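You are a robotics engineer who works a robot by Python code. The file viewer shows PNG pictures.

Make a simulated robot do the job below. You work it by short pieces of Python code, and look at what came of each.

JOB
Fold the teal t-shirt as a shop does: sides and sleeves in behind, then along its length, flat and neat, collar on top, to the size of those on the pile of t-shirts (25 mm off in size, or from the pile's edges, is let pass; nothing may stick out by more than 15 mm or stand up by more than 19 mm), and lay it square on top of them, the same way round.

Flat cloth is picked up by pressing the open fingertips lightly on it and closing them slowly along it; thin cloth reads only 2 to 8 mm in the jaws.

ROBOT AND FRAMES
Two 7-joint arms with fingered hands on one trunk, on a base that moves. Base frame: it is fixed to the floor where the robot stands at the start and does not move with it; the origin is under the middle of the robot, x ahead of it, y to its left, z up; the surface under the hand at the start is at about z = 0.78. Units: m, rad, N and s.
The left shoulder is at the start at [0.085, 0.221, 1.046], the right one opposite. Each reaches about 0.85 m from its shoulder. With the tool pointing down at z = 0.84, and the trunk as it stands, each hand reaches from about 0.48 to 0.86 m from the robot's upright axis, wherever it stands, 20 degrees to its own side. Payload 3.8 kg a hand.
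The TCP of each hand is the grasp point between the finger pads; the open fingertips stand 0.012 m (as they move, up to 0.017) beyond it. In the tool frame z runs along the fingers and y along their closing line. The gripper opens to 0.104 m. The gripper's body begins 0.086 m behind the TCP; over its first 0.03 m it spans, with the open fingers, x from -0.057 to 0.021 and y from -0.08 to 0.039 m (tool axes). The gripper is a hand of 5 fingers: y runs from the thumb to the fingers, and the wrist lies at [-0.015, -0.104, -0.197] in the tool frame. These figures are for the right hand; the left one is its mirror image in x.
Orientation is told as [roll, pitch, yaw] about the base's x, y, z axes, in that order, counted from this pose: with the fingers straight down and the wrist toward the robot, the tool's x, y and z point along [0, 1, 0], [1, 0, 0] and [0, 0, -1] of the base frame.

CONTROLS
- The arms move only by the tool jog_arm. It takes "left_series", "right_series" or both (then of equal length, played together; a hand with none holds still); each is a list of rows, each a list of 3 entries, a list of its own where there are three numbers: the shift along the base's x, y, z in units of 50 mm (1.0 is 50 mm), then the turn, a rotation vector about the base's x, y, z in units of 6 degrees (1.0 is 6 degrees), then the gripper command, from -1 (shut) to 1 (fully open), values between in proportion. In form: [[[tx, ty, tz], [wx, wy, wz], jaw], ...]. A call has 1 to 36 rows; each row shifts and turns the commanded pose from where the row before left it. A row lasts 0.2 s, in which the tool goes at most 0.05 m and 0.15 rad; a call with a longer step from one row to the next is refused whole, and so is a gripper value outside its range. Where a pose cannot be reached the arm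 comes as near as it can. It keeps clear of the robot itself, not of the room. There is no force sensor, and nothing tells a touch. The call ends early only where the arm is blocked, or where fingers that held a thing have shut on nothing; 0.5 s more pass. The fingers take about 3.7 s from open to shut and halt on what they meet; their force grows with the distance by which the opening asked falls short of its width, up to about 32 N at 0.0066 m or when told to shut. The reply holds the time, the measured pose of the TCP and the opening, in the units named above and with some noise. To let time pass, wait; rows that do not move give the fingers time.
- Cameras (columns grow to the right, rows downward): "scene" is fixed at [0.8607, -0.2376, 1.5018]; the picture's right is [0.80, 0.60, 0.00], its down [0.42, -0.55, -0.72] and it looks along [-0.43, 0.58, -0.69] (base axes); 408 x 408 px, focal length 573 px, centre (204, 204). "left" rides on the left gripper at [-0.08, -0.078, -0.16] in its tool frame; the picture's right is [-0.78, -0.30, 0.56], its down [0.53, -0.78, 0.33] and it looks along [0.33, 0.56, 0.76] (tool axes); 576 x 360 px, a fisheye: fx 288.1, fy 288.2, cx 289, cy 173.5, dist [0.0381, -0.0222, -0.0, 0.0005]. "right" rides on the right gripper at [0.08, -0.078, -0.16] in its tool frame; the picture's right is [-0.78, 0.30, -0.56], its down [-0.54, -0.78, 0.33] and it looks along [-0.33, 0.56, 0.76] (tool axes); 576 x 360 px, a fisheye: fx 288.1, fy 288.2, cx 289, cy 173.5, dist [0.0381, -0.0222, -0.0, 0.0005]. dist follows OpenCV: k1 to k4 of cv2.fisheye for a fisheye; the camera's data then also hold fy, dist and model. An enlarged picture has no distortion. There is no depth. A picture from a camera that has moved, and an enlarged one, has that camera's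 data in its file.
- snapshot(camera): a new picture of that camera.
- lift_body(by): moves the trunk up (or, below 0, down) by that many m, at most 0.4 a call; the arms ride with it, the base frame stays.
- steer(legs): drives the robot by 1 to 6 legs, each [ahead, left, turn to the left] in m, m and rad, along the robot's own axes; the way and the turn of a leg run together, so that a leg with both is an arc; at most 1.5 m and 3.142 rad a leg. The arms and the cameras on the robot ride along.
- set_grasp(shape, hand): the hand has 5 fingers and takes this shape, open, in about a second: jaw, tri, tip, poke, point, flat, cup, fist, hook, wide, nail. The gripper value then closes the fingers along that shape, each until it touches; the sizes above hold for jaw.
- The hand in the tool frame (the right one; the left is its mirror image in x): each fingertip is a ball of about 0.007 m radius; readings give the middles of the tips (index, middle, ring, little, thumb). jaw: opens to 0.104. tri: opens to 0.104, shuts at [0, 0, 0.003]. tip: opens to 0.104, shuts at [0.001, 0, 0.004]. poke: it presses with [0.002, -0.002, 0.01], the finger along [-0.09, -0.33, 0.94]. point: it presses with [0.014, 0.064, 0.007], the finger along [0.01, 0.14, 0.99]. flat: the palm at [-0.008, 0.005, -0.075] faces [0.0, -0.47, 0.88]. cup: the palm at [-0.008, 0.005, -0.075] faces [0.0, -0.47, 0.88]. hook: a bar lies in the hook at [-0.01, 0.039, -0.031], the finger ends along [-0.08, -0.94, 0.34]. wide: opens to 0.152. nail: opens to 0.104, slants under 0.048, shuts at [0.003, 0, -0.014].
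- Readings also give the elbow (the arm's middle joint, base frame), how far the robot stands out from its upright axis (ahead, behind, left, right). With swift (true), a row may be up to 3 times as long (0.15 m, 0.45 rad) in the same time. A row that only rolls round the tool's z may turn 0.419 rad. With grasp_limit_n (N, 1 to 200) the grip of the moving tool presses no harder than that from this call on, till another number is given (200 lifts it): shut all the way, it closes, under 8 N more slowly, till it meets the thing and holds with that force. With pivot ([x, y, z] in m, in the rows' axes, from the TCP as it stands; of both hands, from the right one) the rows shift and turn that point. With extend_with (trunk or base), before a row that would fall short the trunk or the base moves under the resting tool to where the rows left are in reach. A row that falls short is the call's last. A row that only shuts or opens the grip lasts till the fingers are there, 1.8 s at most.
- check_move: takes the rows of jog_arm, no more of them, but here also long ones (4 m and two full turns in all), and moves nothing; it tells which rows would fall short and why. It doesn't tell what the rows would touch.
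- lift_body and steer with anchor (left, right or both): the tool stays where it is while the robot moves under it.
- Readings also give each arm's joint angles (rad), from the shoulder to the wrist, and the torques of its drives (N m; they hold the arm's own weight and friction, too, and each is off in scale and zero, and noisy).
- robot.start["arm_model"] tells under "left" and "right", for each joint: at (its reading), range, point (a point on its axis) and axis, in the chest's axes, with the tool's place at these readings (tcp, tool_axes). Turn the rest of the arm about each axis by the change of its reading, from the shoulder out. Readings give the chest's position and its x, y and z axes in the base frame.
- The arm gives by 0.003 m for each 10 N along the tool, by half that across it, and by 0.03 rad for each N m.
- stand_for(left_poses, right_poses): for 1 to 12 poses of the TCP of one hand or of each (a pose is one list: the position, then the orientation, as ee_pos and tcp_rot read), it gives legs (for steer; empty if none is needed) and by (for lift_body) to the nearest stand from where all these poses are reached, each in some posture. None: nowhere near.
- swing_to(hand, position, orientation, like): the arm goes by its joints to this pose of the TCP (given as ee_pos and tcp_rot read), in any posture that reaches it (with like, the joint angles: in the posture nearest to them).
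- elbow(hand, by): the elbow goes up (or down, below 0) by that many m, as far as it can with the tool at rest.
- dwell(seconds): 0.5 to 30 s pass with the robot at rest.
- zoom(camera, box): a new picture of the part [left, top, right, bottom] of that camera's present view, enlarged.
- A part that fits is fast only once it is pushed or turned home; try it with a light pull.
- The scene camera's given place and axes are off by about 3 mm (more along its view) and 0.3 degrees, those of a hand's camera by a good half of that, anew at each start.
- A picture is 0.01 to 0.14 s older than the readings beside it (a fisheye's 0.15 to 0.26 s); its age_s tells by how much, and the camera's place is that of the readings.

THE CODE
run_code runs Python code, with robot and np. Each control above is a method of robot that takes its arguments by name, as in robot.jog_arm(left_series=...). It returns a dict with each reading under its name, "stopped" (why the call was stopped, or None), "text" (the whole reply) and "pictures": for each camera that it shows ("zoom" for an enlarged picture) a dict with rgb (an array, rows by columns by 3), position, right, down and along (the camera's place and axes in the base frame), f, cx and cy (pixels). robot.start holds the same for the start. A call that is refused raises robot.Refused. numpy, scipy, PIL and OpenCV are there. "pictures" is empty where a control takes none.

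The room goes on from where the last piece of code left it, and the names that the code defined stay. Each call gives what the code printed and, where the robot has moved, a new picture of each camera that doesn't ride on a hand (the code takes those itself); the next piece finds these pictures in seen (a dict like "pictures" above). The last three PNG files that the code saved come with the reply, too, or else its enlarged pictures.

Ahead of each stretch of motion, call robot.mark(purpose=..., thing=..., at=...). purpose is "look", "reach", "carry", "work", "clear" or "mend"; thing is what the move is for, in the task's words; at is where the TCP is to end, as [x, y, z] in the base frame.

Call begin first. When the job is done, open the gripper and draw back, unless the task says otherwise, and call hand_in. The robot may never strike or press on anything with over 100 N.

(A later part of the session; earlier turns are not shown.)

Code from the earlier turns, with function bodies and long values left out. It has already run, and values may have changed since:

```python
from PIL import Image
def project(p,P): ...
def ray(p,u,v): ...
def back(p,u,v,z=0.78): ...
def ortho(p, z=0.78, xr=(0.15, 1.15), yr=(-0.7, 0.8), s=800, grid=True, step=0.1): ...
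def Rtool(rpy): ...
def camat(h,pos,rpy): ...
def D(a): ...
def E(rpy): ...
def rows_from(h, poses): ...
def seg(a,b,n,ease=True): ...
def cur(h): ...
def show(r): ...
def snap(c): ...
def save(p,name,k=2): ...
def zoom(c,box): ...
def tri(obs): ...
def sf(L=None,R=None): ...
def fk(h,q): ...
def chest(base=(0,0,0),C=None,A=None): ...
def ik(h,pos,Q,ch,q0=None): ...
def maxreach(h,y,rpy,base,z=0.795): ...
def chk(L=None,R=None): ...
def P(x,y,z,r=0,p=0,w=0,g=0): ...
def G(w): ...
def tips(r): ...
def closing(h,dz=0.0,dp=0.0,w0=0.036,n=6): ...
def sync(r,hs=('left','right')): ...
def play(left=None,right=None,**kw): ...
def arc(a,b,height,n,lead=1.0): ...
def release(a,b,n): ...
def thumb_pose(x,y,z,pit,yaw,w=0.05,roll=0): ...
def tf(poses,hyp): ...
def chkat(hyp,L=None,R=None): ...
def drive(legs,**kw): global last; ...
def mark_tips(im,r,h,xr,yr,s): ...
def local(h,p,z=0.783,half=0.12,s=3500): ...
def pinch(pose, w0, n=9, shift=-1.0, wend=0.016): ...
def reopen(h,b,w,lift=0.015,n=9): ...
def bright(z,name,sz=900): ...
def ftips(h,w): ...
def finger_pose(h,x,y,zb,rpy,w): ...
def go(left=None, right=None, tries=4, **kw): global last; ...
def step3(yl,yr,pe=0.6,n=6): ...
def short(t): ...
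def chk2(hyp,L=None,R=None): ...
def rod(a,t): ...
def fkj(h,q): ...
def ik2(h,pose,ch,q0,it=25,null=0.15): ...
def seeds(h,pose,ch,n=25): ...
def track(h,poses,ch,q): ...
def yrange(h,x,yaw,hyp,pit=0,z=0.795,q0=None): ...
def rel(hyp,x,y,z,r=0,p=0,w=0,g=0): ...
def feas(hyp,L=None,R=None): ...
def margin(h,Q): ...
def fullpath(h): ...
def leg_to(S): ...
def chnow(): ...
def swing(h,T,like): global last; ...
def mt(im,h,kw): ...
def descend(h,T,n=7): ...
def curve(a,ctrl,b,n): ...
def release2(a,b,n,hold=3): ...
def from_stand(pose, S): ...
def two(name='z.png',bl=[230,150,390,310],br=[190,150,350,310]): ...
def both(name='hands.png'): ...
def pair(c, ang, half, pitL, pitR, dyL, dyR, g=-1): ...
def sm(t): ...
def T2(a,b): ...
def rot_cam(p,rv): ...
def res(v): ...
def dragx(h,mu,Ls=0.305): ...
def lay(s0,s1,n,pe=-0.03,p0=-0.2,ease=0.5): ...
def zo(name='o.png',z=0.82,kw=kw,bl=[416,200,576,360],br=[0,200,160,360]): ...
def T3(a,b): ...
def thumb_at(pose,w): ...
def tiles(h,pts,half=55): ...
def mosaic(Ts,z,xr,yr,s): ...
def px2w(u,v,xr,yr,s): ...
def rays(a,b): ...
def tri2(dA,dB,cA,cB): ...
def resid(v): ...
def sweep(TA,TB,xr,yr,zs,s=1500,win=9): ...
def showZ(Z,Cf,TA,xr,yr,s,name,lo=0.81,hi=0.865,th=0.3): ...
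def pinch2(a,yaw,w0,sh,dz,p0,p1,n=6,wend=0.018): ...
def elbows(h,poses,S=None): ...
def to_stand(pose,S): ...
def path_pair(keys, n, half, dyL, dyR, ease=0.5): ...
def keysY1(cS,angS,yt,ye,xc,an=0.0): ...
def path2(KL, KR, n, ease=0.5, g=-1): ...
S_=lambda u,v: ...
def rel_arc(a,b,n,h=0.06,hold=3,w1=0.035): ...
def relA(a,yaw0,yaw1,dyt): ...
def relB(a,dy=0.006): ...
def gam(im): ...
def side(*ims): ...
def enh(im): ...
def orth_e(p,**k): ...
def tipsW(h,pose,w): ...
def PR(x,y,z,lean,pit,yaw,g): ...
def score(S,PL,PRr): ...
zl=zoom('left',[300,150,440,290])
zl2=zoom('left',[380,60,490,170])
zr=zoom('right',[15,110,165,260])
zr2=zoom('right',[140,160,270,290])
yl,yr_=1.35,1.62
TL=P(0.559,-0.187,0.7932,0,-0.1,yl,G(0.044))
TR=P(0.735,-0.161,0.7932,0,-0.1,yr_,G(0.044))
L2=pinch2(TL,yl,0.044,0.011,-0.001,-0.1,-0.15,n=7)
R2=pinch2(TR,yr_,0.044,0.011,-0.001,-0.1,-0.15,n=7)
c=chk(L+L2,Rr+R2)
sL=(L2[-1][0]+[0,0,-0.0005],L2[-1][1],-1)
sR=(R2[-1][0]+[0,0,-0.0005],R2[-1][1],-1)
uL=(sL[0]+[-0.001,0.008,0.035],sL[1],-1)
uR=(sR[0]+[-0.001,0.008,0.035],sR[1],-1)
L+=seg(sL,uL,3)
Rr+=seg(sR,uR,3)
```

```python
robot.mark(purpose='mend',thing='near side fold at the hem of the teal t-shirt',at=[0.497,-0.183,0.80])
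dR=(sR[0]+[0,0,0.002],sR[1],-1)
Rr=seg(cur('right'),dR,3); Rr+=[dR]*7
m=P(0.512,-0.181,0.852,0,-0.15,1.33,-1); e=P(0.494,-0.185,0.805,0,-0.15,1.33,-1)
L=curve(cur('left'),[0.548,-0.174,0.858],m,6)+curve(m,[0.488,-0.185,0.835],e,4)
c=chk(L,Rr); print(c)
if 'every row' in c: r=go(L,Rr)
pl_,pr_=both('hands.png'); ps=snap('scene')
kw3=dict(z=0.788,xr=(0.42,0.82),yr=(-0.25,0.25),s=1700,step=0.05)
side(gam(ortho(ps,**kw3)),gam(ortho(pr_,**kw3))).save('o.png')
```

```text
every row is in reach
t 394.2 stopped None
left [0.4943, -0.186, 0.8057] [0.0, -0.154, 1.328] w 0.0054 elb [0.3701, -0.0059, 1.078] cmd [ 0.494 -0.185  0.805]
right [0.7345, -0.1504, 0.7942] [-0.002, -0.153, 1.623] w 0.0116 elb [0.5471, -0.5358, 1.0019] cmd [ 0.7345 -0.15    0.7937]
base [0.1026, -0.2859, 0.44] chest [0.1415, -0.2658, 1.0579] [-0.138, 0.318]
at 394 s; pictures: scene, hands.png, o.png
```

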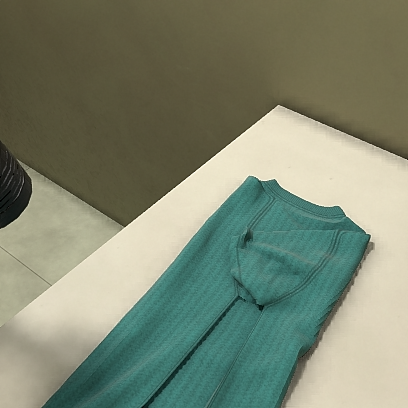

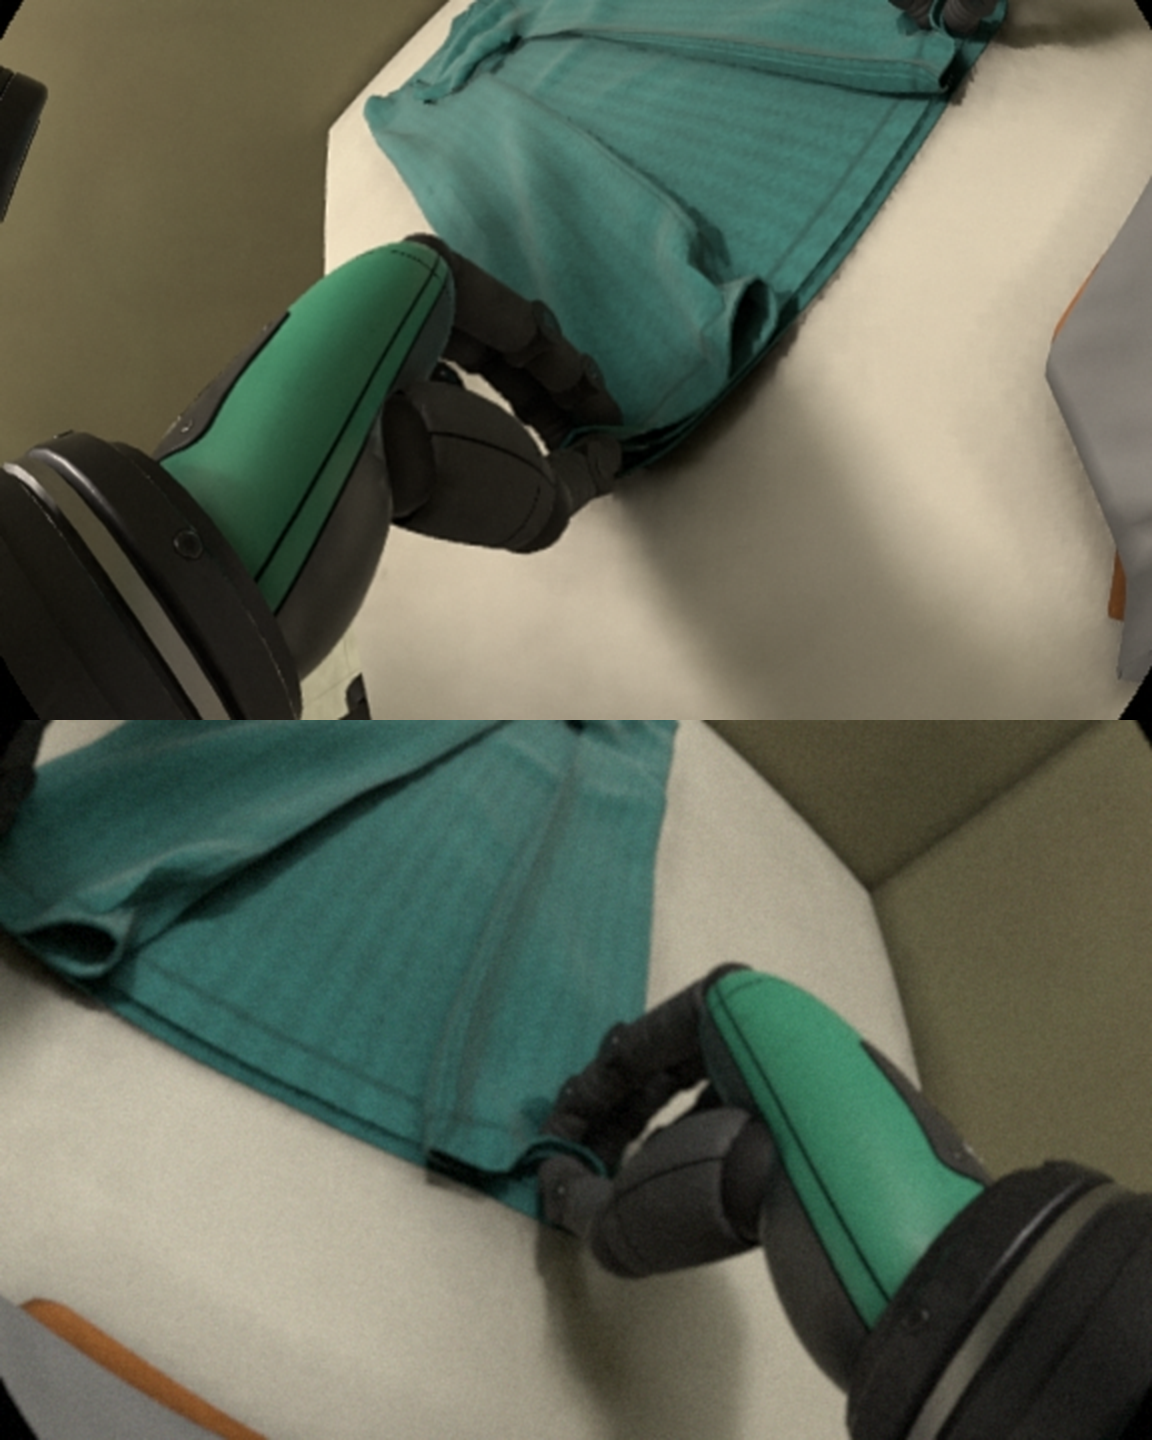

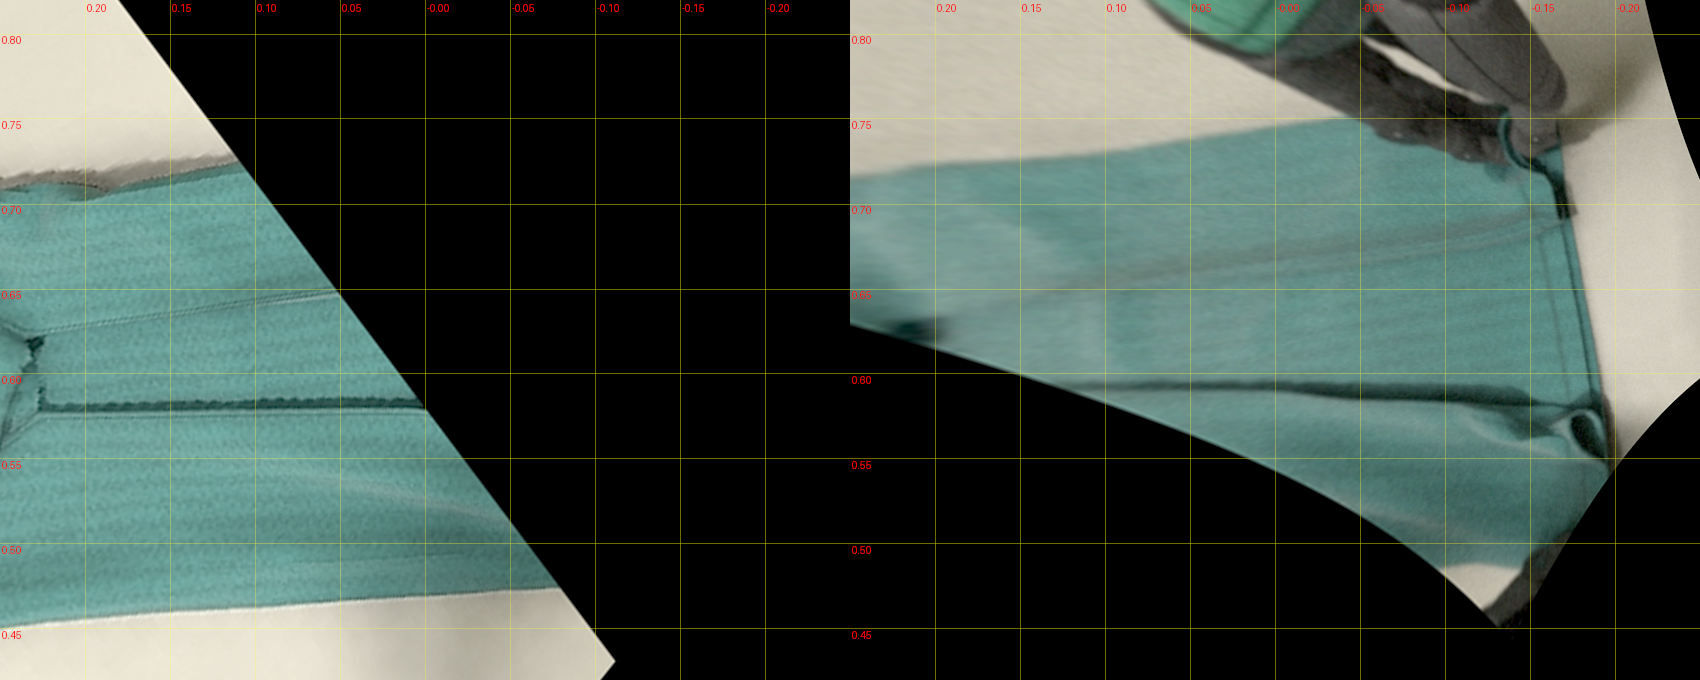

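```python
def relH(a,b,yaw):
    d=np.array([np.cos(yaw),np.sin(yaw),0])
    o=[(a[0],a[1],G(0.016)),(a[0]-d*0.003,a[1],G(0.022)),(a[0]-d*0.006+[0,0,0.002],a[1],G(0.028)),(a[0]-d*0.009+[0,0,0.005],a[1],G(0.034)),(a[0]-d*0.011+[0,0,0.016],a[1],G(0.04))]
    return o+seg(o[-1],b,3)
aL=P(0.495,-0.185,0.799,0,-0.15,1.33,-1)
L=[aL]+relH(aL,P(0.523,-0.192,0.835,0,-0.09,1.36,G(0.046)),1.33)
Rr=[dR]+relH((dR[0]+[0,0,0.002],dR[1],-1),P(0.732,-0.16,0.835,0,-0.09,1.64,G(0.046)),1.62)
c=chk(L,Rr); print(c)
if 'every row' in c: r=go(L,Rr)
zl,zr=two('z.png',bl=[230,110,450,330],br=[130,110,350,330])
pl_,pr_=both('hands.png')
kw3=dict(z=0.785,xr=(0.45,0.8),yr=(-0.25,-0.08),s=2800,step=0.02)
side(gam(ortho(zl,**kw3)),gam(ortho(zr,**kw3))).save('o.png')
```

```text
every row is in reach
t 396.4 stopped None
left [0.5235, -0.1923, 0.8357] [0.002, -0.087, 1.358] w 0.0448 elb [0.368, -0.007, 1.0901] cmd [ 0.523 -0.192  0.835]
right [0.7319, -0.1604, 0.8353] [-0.002, -0.091, 1.639] w 0.0444 elb [0.549, -0.5379, 1.022] cmd [ 0.732 -0.16   0.835]
base [0.1026, -0.2859, 0.44] chest [0.1414, -0.2656, 1.0578] [-0.138, 0.318]
at 396 s; pictures: scene, z.png, hands.png, o.png
```

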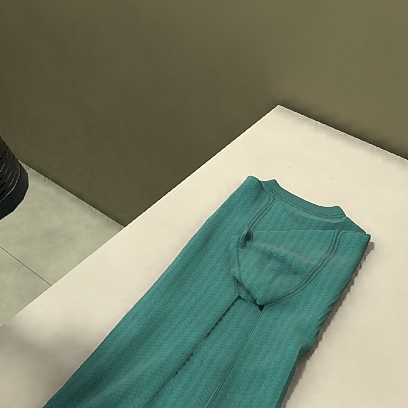

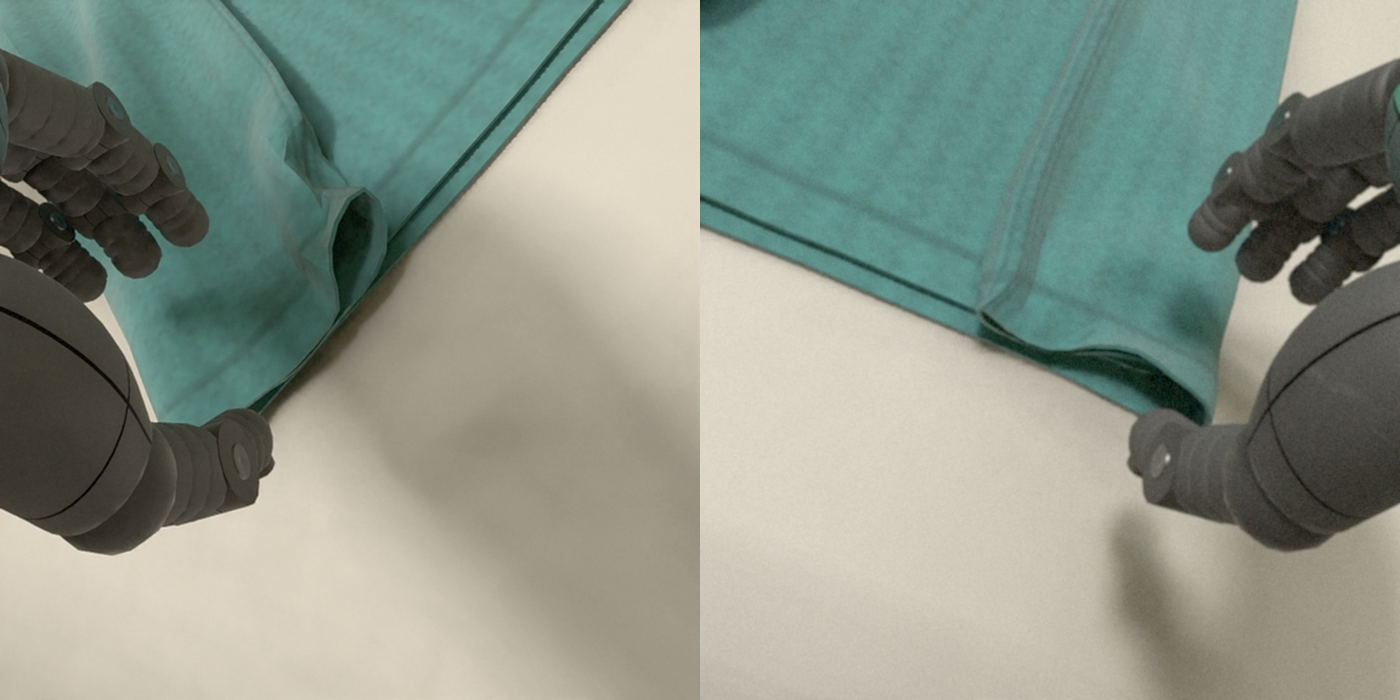

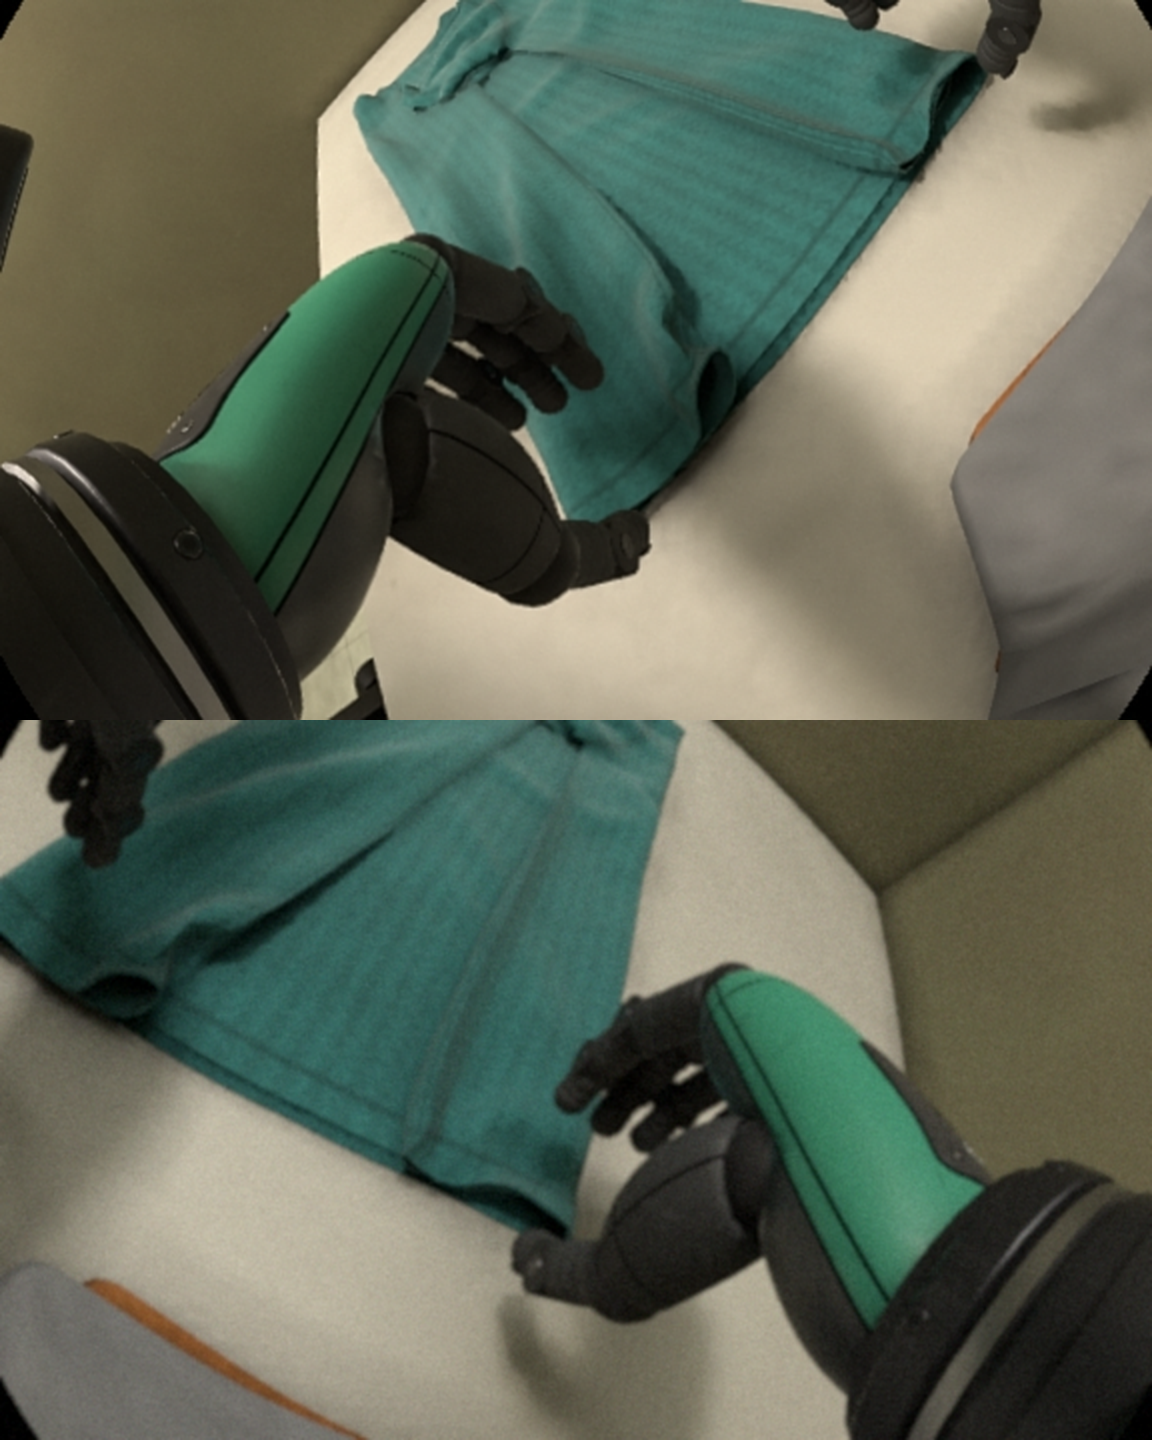

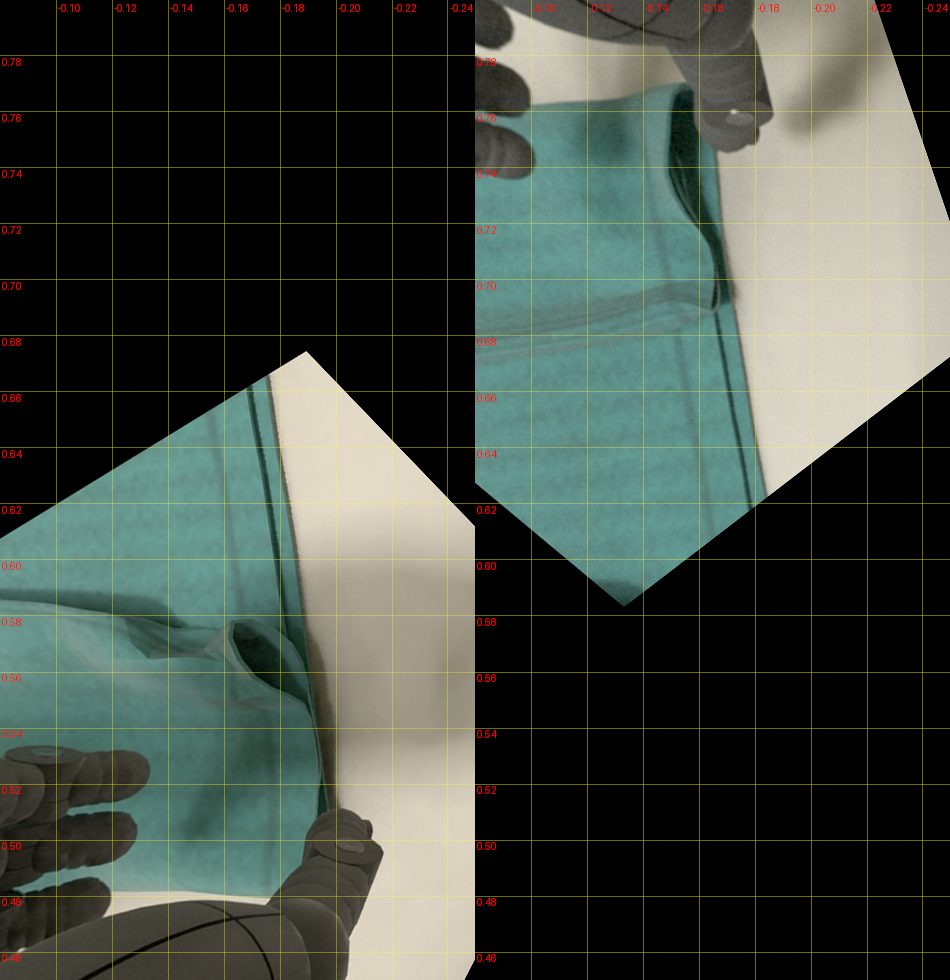

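```python
robot.mark(purpose='reach',thing='hem of the teal t-shirt',at=[0.519,-0.189,0.791])
yl,yr_=1.38,1.66
TL=P(0.519,-0.189,0.7912,0,-0.09,yl,G(0.046)); TR=P(0.728,-0.159,0.7912,0,-0.09,yr_,G(0.046))
L=seg(cur('left'),TL,4); Rr=seg(cur('right'),TR,4)
L2=pinch2(TL,yl,0.046,0.006,-0.0005,-0.09,-0.2,n=7); R2=pinch2(TR,yr_,0.046,0.006,-0.0005,-0.09,-0.2,n=7)
c=chk(L+L2,Rr+R2); print(c)
if 'every row' in c:
    r=go(L+L2,Rr+R2); tips(r)
    two('z.png',bl=[220,130,400,310],br=[180,130,360,310])
```

```text
every row is in reach
t 399.8 stopped None
left [0.5207, -0.1831, 0.7921] [0.0, -0.204, 1.382] w 0.0126 elb [0.3732, -0.0249, 1.0659] cmd [ 0.5201 -0.1831  0.7907]
right [0.7266, -0.153, 0.7919] [0.0, -0.201, 1.658] w 0.0116 elb [0.5439, -0.544, 0.9958] cmd [ 0.7275 -0.153   0.7907]
base [0.1026, -0.2859, 0.44] chest [0.141, -0.2657, 1.0575] [-0.138, 0.318]
left tips [[-0.0048, 0.012, 0.0028], [0.0104, 0.0119, 0.0027], [0.0278, 0.0089, -0.0002], [0.0432, 0.0097, -0.0121], [-0.0009, -0.0072, 0.0011]] tq [10.05, 1.06, 5.4, 0.18, 0.04, -0.2, -0.03]
right tips [[0.0056, 0.0117, 0.0034], [-0.0109, 0.0136, 0.0039], [-0.0277, 0.0077, 0.0002], [-0.0422, 0.0098, -0.0113], [-0.0002, -0.0107, 0.0018]] tq [14.9, 0.03, 7.2, 1.98, 0.29, 0.15, 0.01]
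at 400 s; pictures: scene, z.png
```

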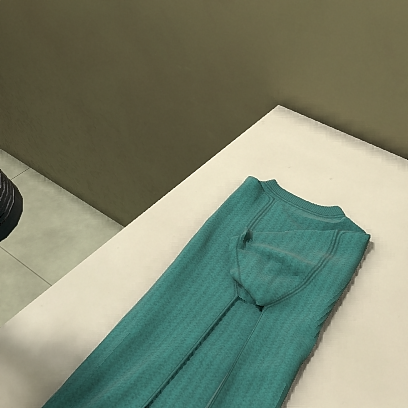

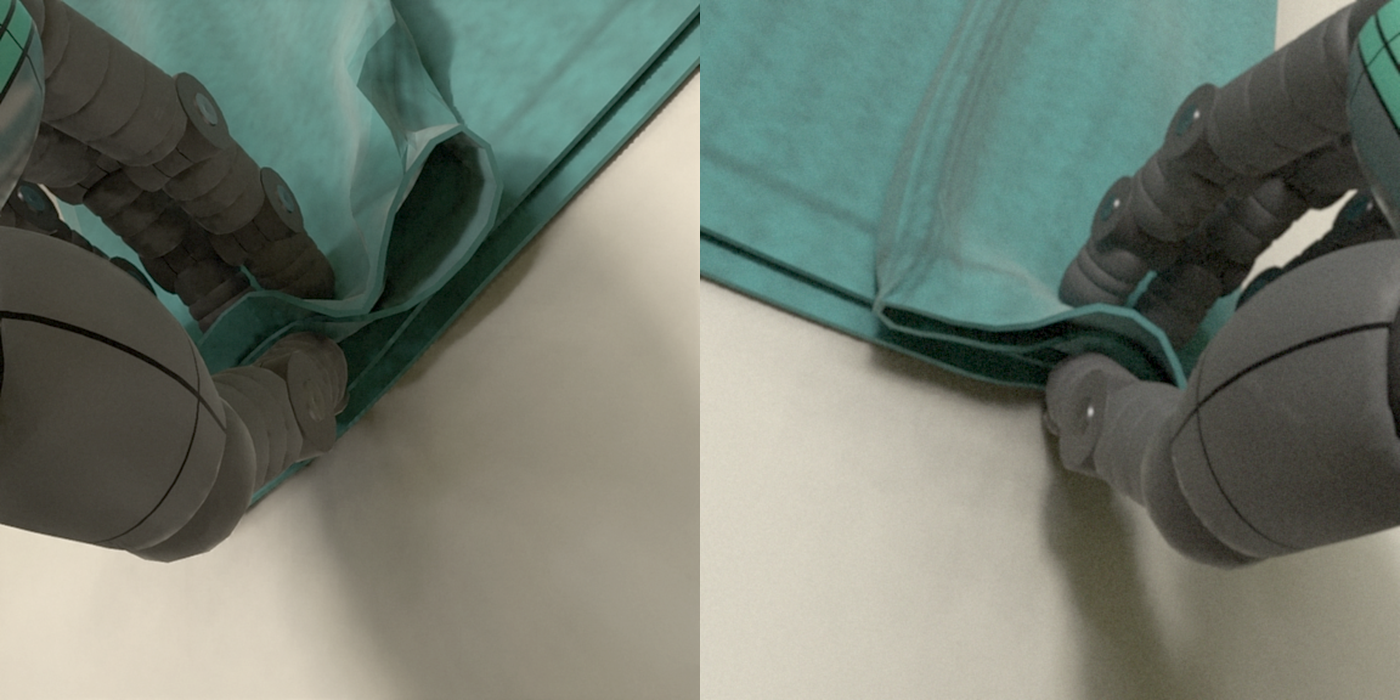

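```python
sR=(R2[-1][0]+[0,0,-0.0003],R2[-1][1],-1)
d=np.array([np.cos(yl),np.sin(yl),0]); th=np.array([0.5195,-0.191,0])
def atw(w,z,pit): 
    c=th+d*(w/2+0.007); return P(c[0],c[1],z,0,pit,yl,G(w))
L=[atw(0.018,0.794,-0.25),atw(0.024,0.7955,-0.28),atw(0.03,0.7965,-0.28),atw(0.036,0.7965,-0.25),atw(0.036,0.7935,-0.1),atw(0.036,0.7915,-0.03),atw(0.036,0.7915,-0.03)]
L+=pinch2(L[-1],yl,0.036,-0.005,0.0,-0.03,-0.1,n=5)
sL=(L[-1][0],L[-1][1],-1); L+=[sL]*2
Rr=[sR]*len(L)
uL=(sL[0]+[-0.001,0.008,0.035],sL[1],-1); uR=(sR[0]+[-0.001,0.008,0.035],sR[1],-1)
L+=seg(sL,uL,3); Rr+=seg(sR,uR,3)
r=go(L,Rr)
two('z.png',bl=[220,110,420,310],br=[160,110,360,310])
pl_,pr_=both('hands.png')
```

```text
t 404.2 stopped None
left [0.5223, -0.1644, 0.827] [0.004, -0.098, 1.375] w 0.009 elb [0.3652, 0.017, 1.0821] cmd [ 0.5223 -0.1634  0.8265]
right [0.7262, -0.1452, 0.825] [0.0, -0.201, 1.657] w 0.0036 elb [0.5469, -0.541, 1.0091] cmd [ 0.7265 -0.145   0.8254]
base [0.1026, -0.2859, 0.44] chest [0.1413, -0.2657, 1.0582] [-0.138, 0.318]
at 404 s; pictures: scene, z.png, hands.png
```

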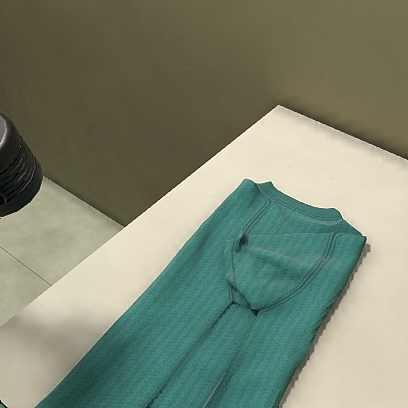

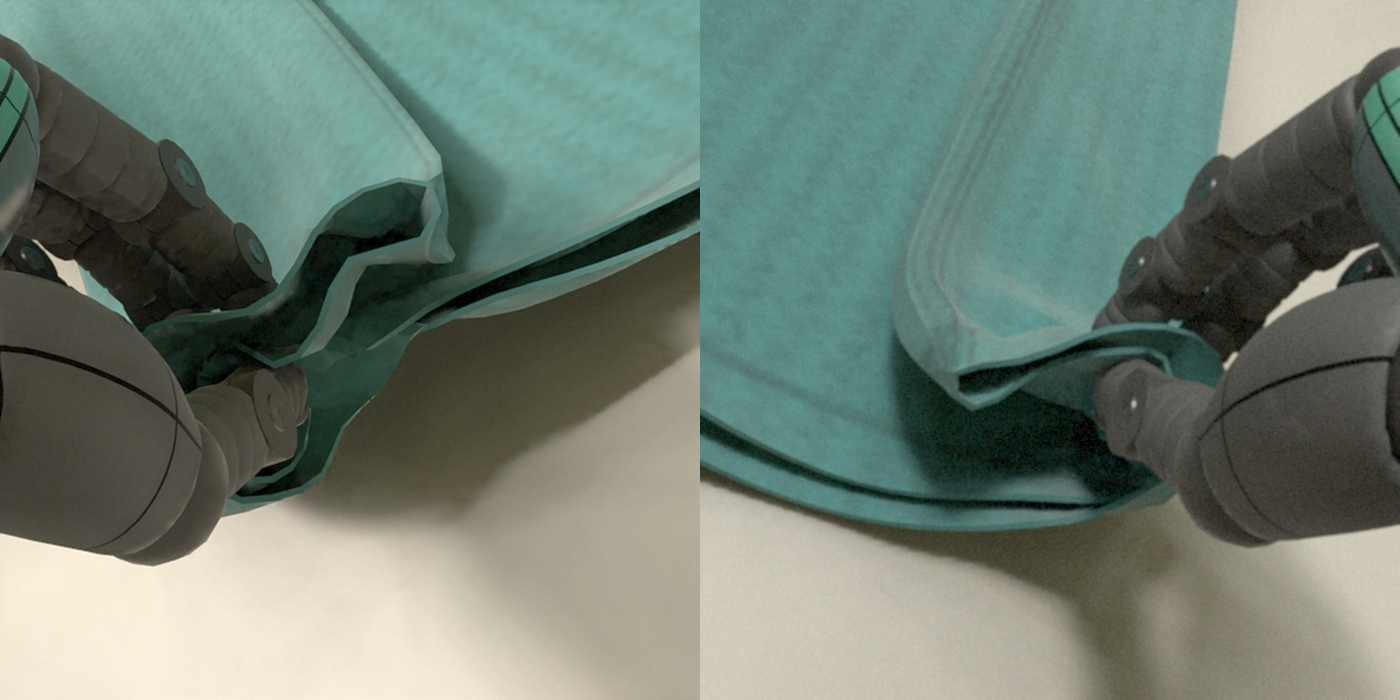

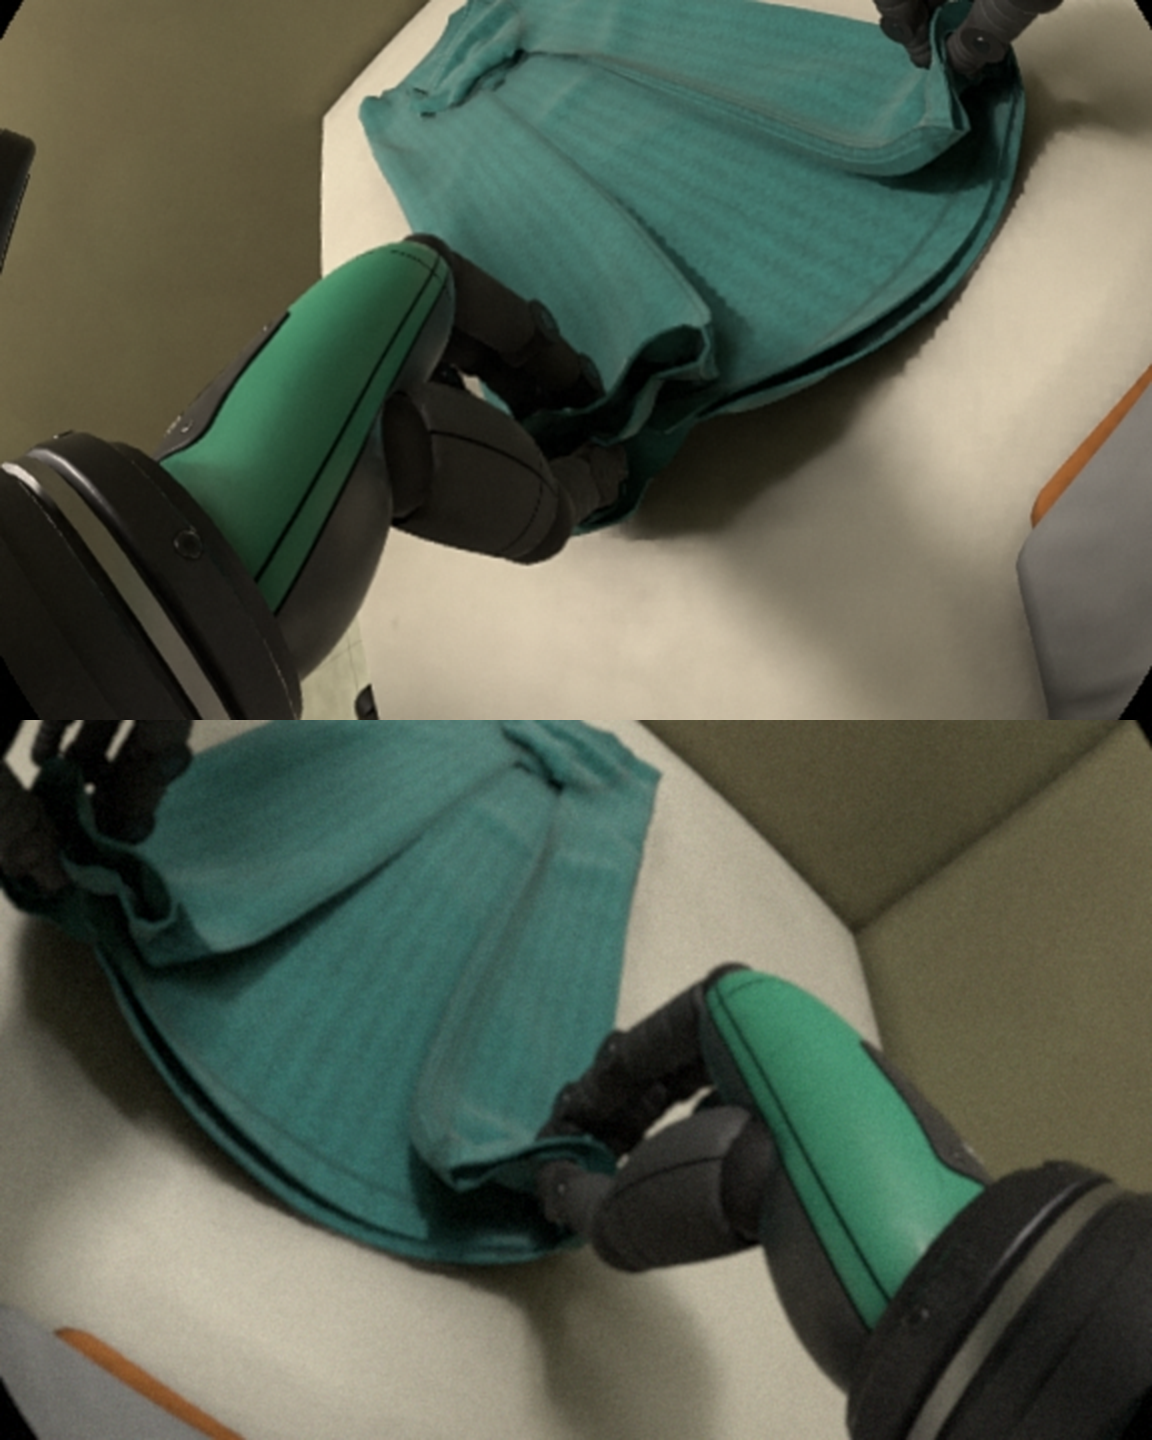

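```python
robot.mark(purpose='mend',thing='far hem corner of the teal t-shirt',at=[0.727,-0.15,0.792])
lL=(sL[0]+[0,0.0,0.008],sL[1],-1); lR=P(0.728,-0.162,0.797,0,-0.2,yr_,-1)
L=seg(cur('left'),lL,3); Rr=seg(cur('right'),lR,3)
d=np.array([np.cos(yr_),np.sin(yr_),0]); th=np.array([0.729,-0.168,0])
def atw(w,z,pit): 
    c=th+d*(w/2+0.007); return P(c[0],c[1],z,0,pit,yr_,G(w))
Rr+=[atw(0.016,0.7975,-0.25),atw(0.022,0.798,-0.28),atw(0.029,0.7985,-0.28),atw(0.036,0.7985,-0.25),atw(0.036,0.7985,-0.2)]
L+=[lL]*5
r=go(L,Rr)
zl,zr=two('z.png',bl=[400,0,560,160],br=[160,130,360,330])
gam(ortho(zr,z=0.783,xr=(0.66,0.8),yr=(-0.22,-0.08),s=5000,step=0.02)).save('o.png')
```

```text
t 406.3 stopped None
left [0.5239, -0.1721, 0.7996] [0.004, -0.098, 1.375] w 0.0088 elb [0.368, 0.0091, 1.058] cmd [ 0.5233 -0.1714  0.7995]
right [0.7261, -0.1429, 0.7978] [0.002, -0.204, 1.658] w 0.0376 elb [0.5461, -0.5379, 0.996] cmd [ 0.7268 -0.1431  0.7985]
base [0.1026, -0.2859, 0.44] chest [0.1413, -0.2657, 1.0578] [-0.138, 0.318]
at 406 s; pictures: scene, z.png, o.png
```

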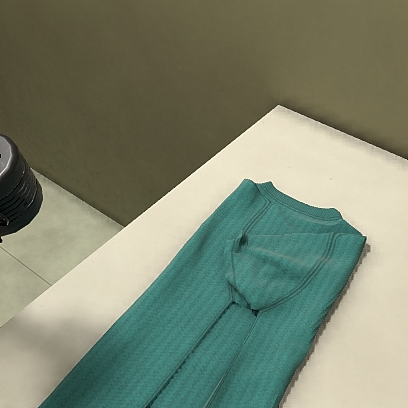

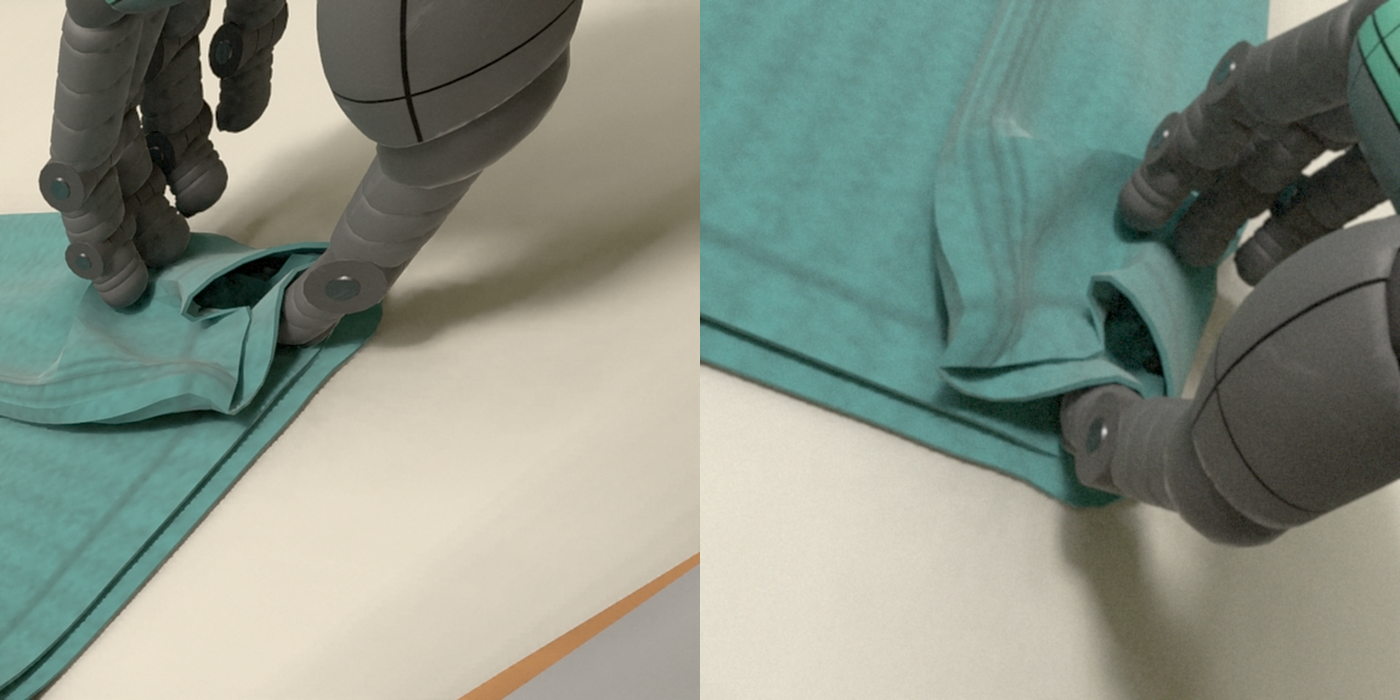

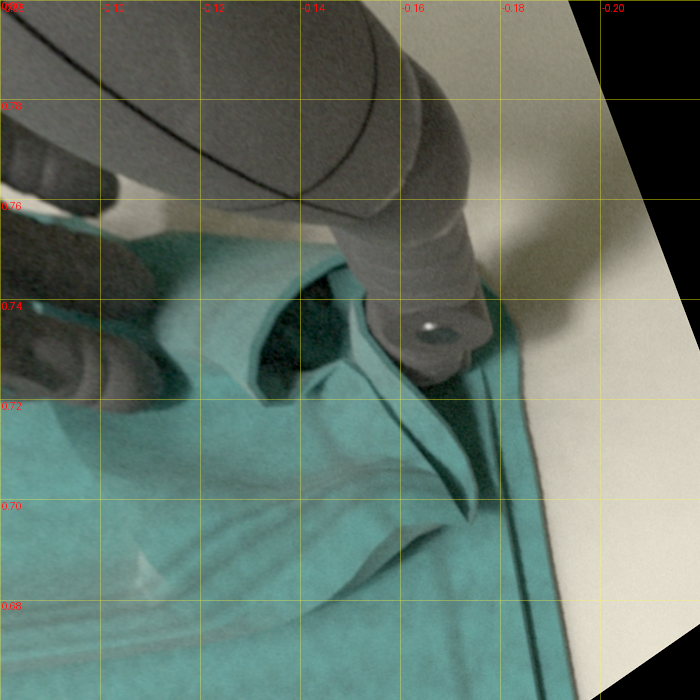

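```python
th=np.array([0.7245,-0.171,0])
Rr=[atw(0.036,0.7965,-0.12),atw(0.036,0.7915,-0.03),atw(0.036,0.7915,-0.03)]
Rr+=pinch2(Rr[-1],yr_,0.036,0.0,0.0,-0.03,-0.1,n=5)
sR=(Rr[-1][0],Rr[-1][1],-1); Rr+=[sR]*2
L=[lL]*len(Rr)
uL=(sL[0]+[-0.001,0.008,0.035],sL[1],-1); uR=(sR[0]+[-0.001,0.008,0.035],sR[1],-1)
L+=seg(lL,uL,3); Rr+=seg(sR,uR,3)
r=go(L,Rr)
two('z.png',bl=[400,0,560,160],br=[160,110,360,310])
pl_,pr_=both('hands.png')
ps=snap('scene')
gam(ortho(ps,z=0.787,xr=(0.38,0.8),yr=(-0.1,0.55),s=2000,step=0.05)).save('o.png')
```

```text
t 409.7 stopped None
left [0.5227, -0.1642, 0.827] [0.004, -0.098, 1.375] w 0.0088 elb [0.365, 0.017, 1.082] cmd [ 0.5223 -0.1634  0.8265]
right [0.7209, -0.1381, 0.8258] [0.004, -0.099, 1.664] w 0.0084 elb [0.553, -0.525, 1.0211] cmd [ 0.7213 -0.1381  0.8265]
base [0.1026, -0.2859, 0.44] chest [0.1415, -0.2659, 1.0587] [-0.138, 0.318]
at 410 s; pictures: scene, z.png, hands.png, o.png
```

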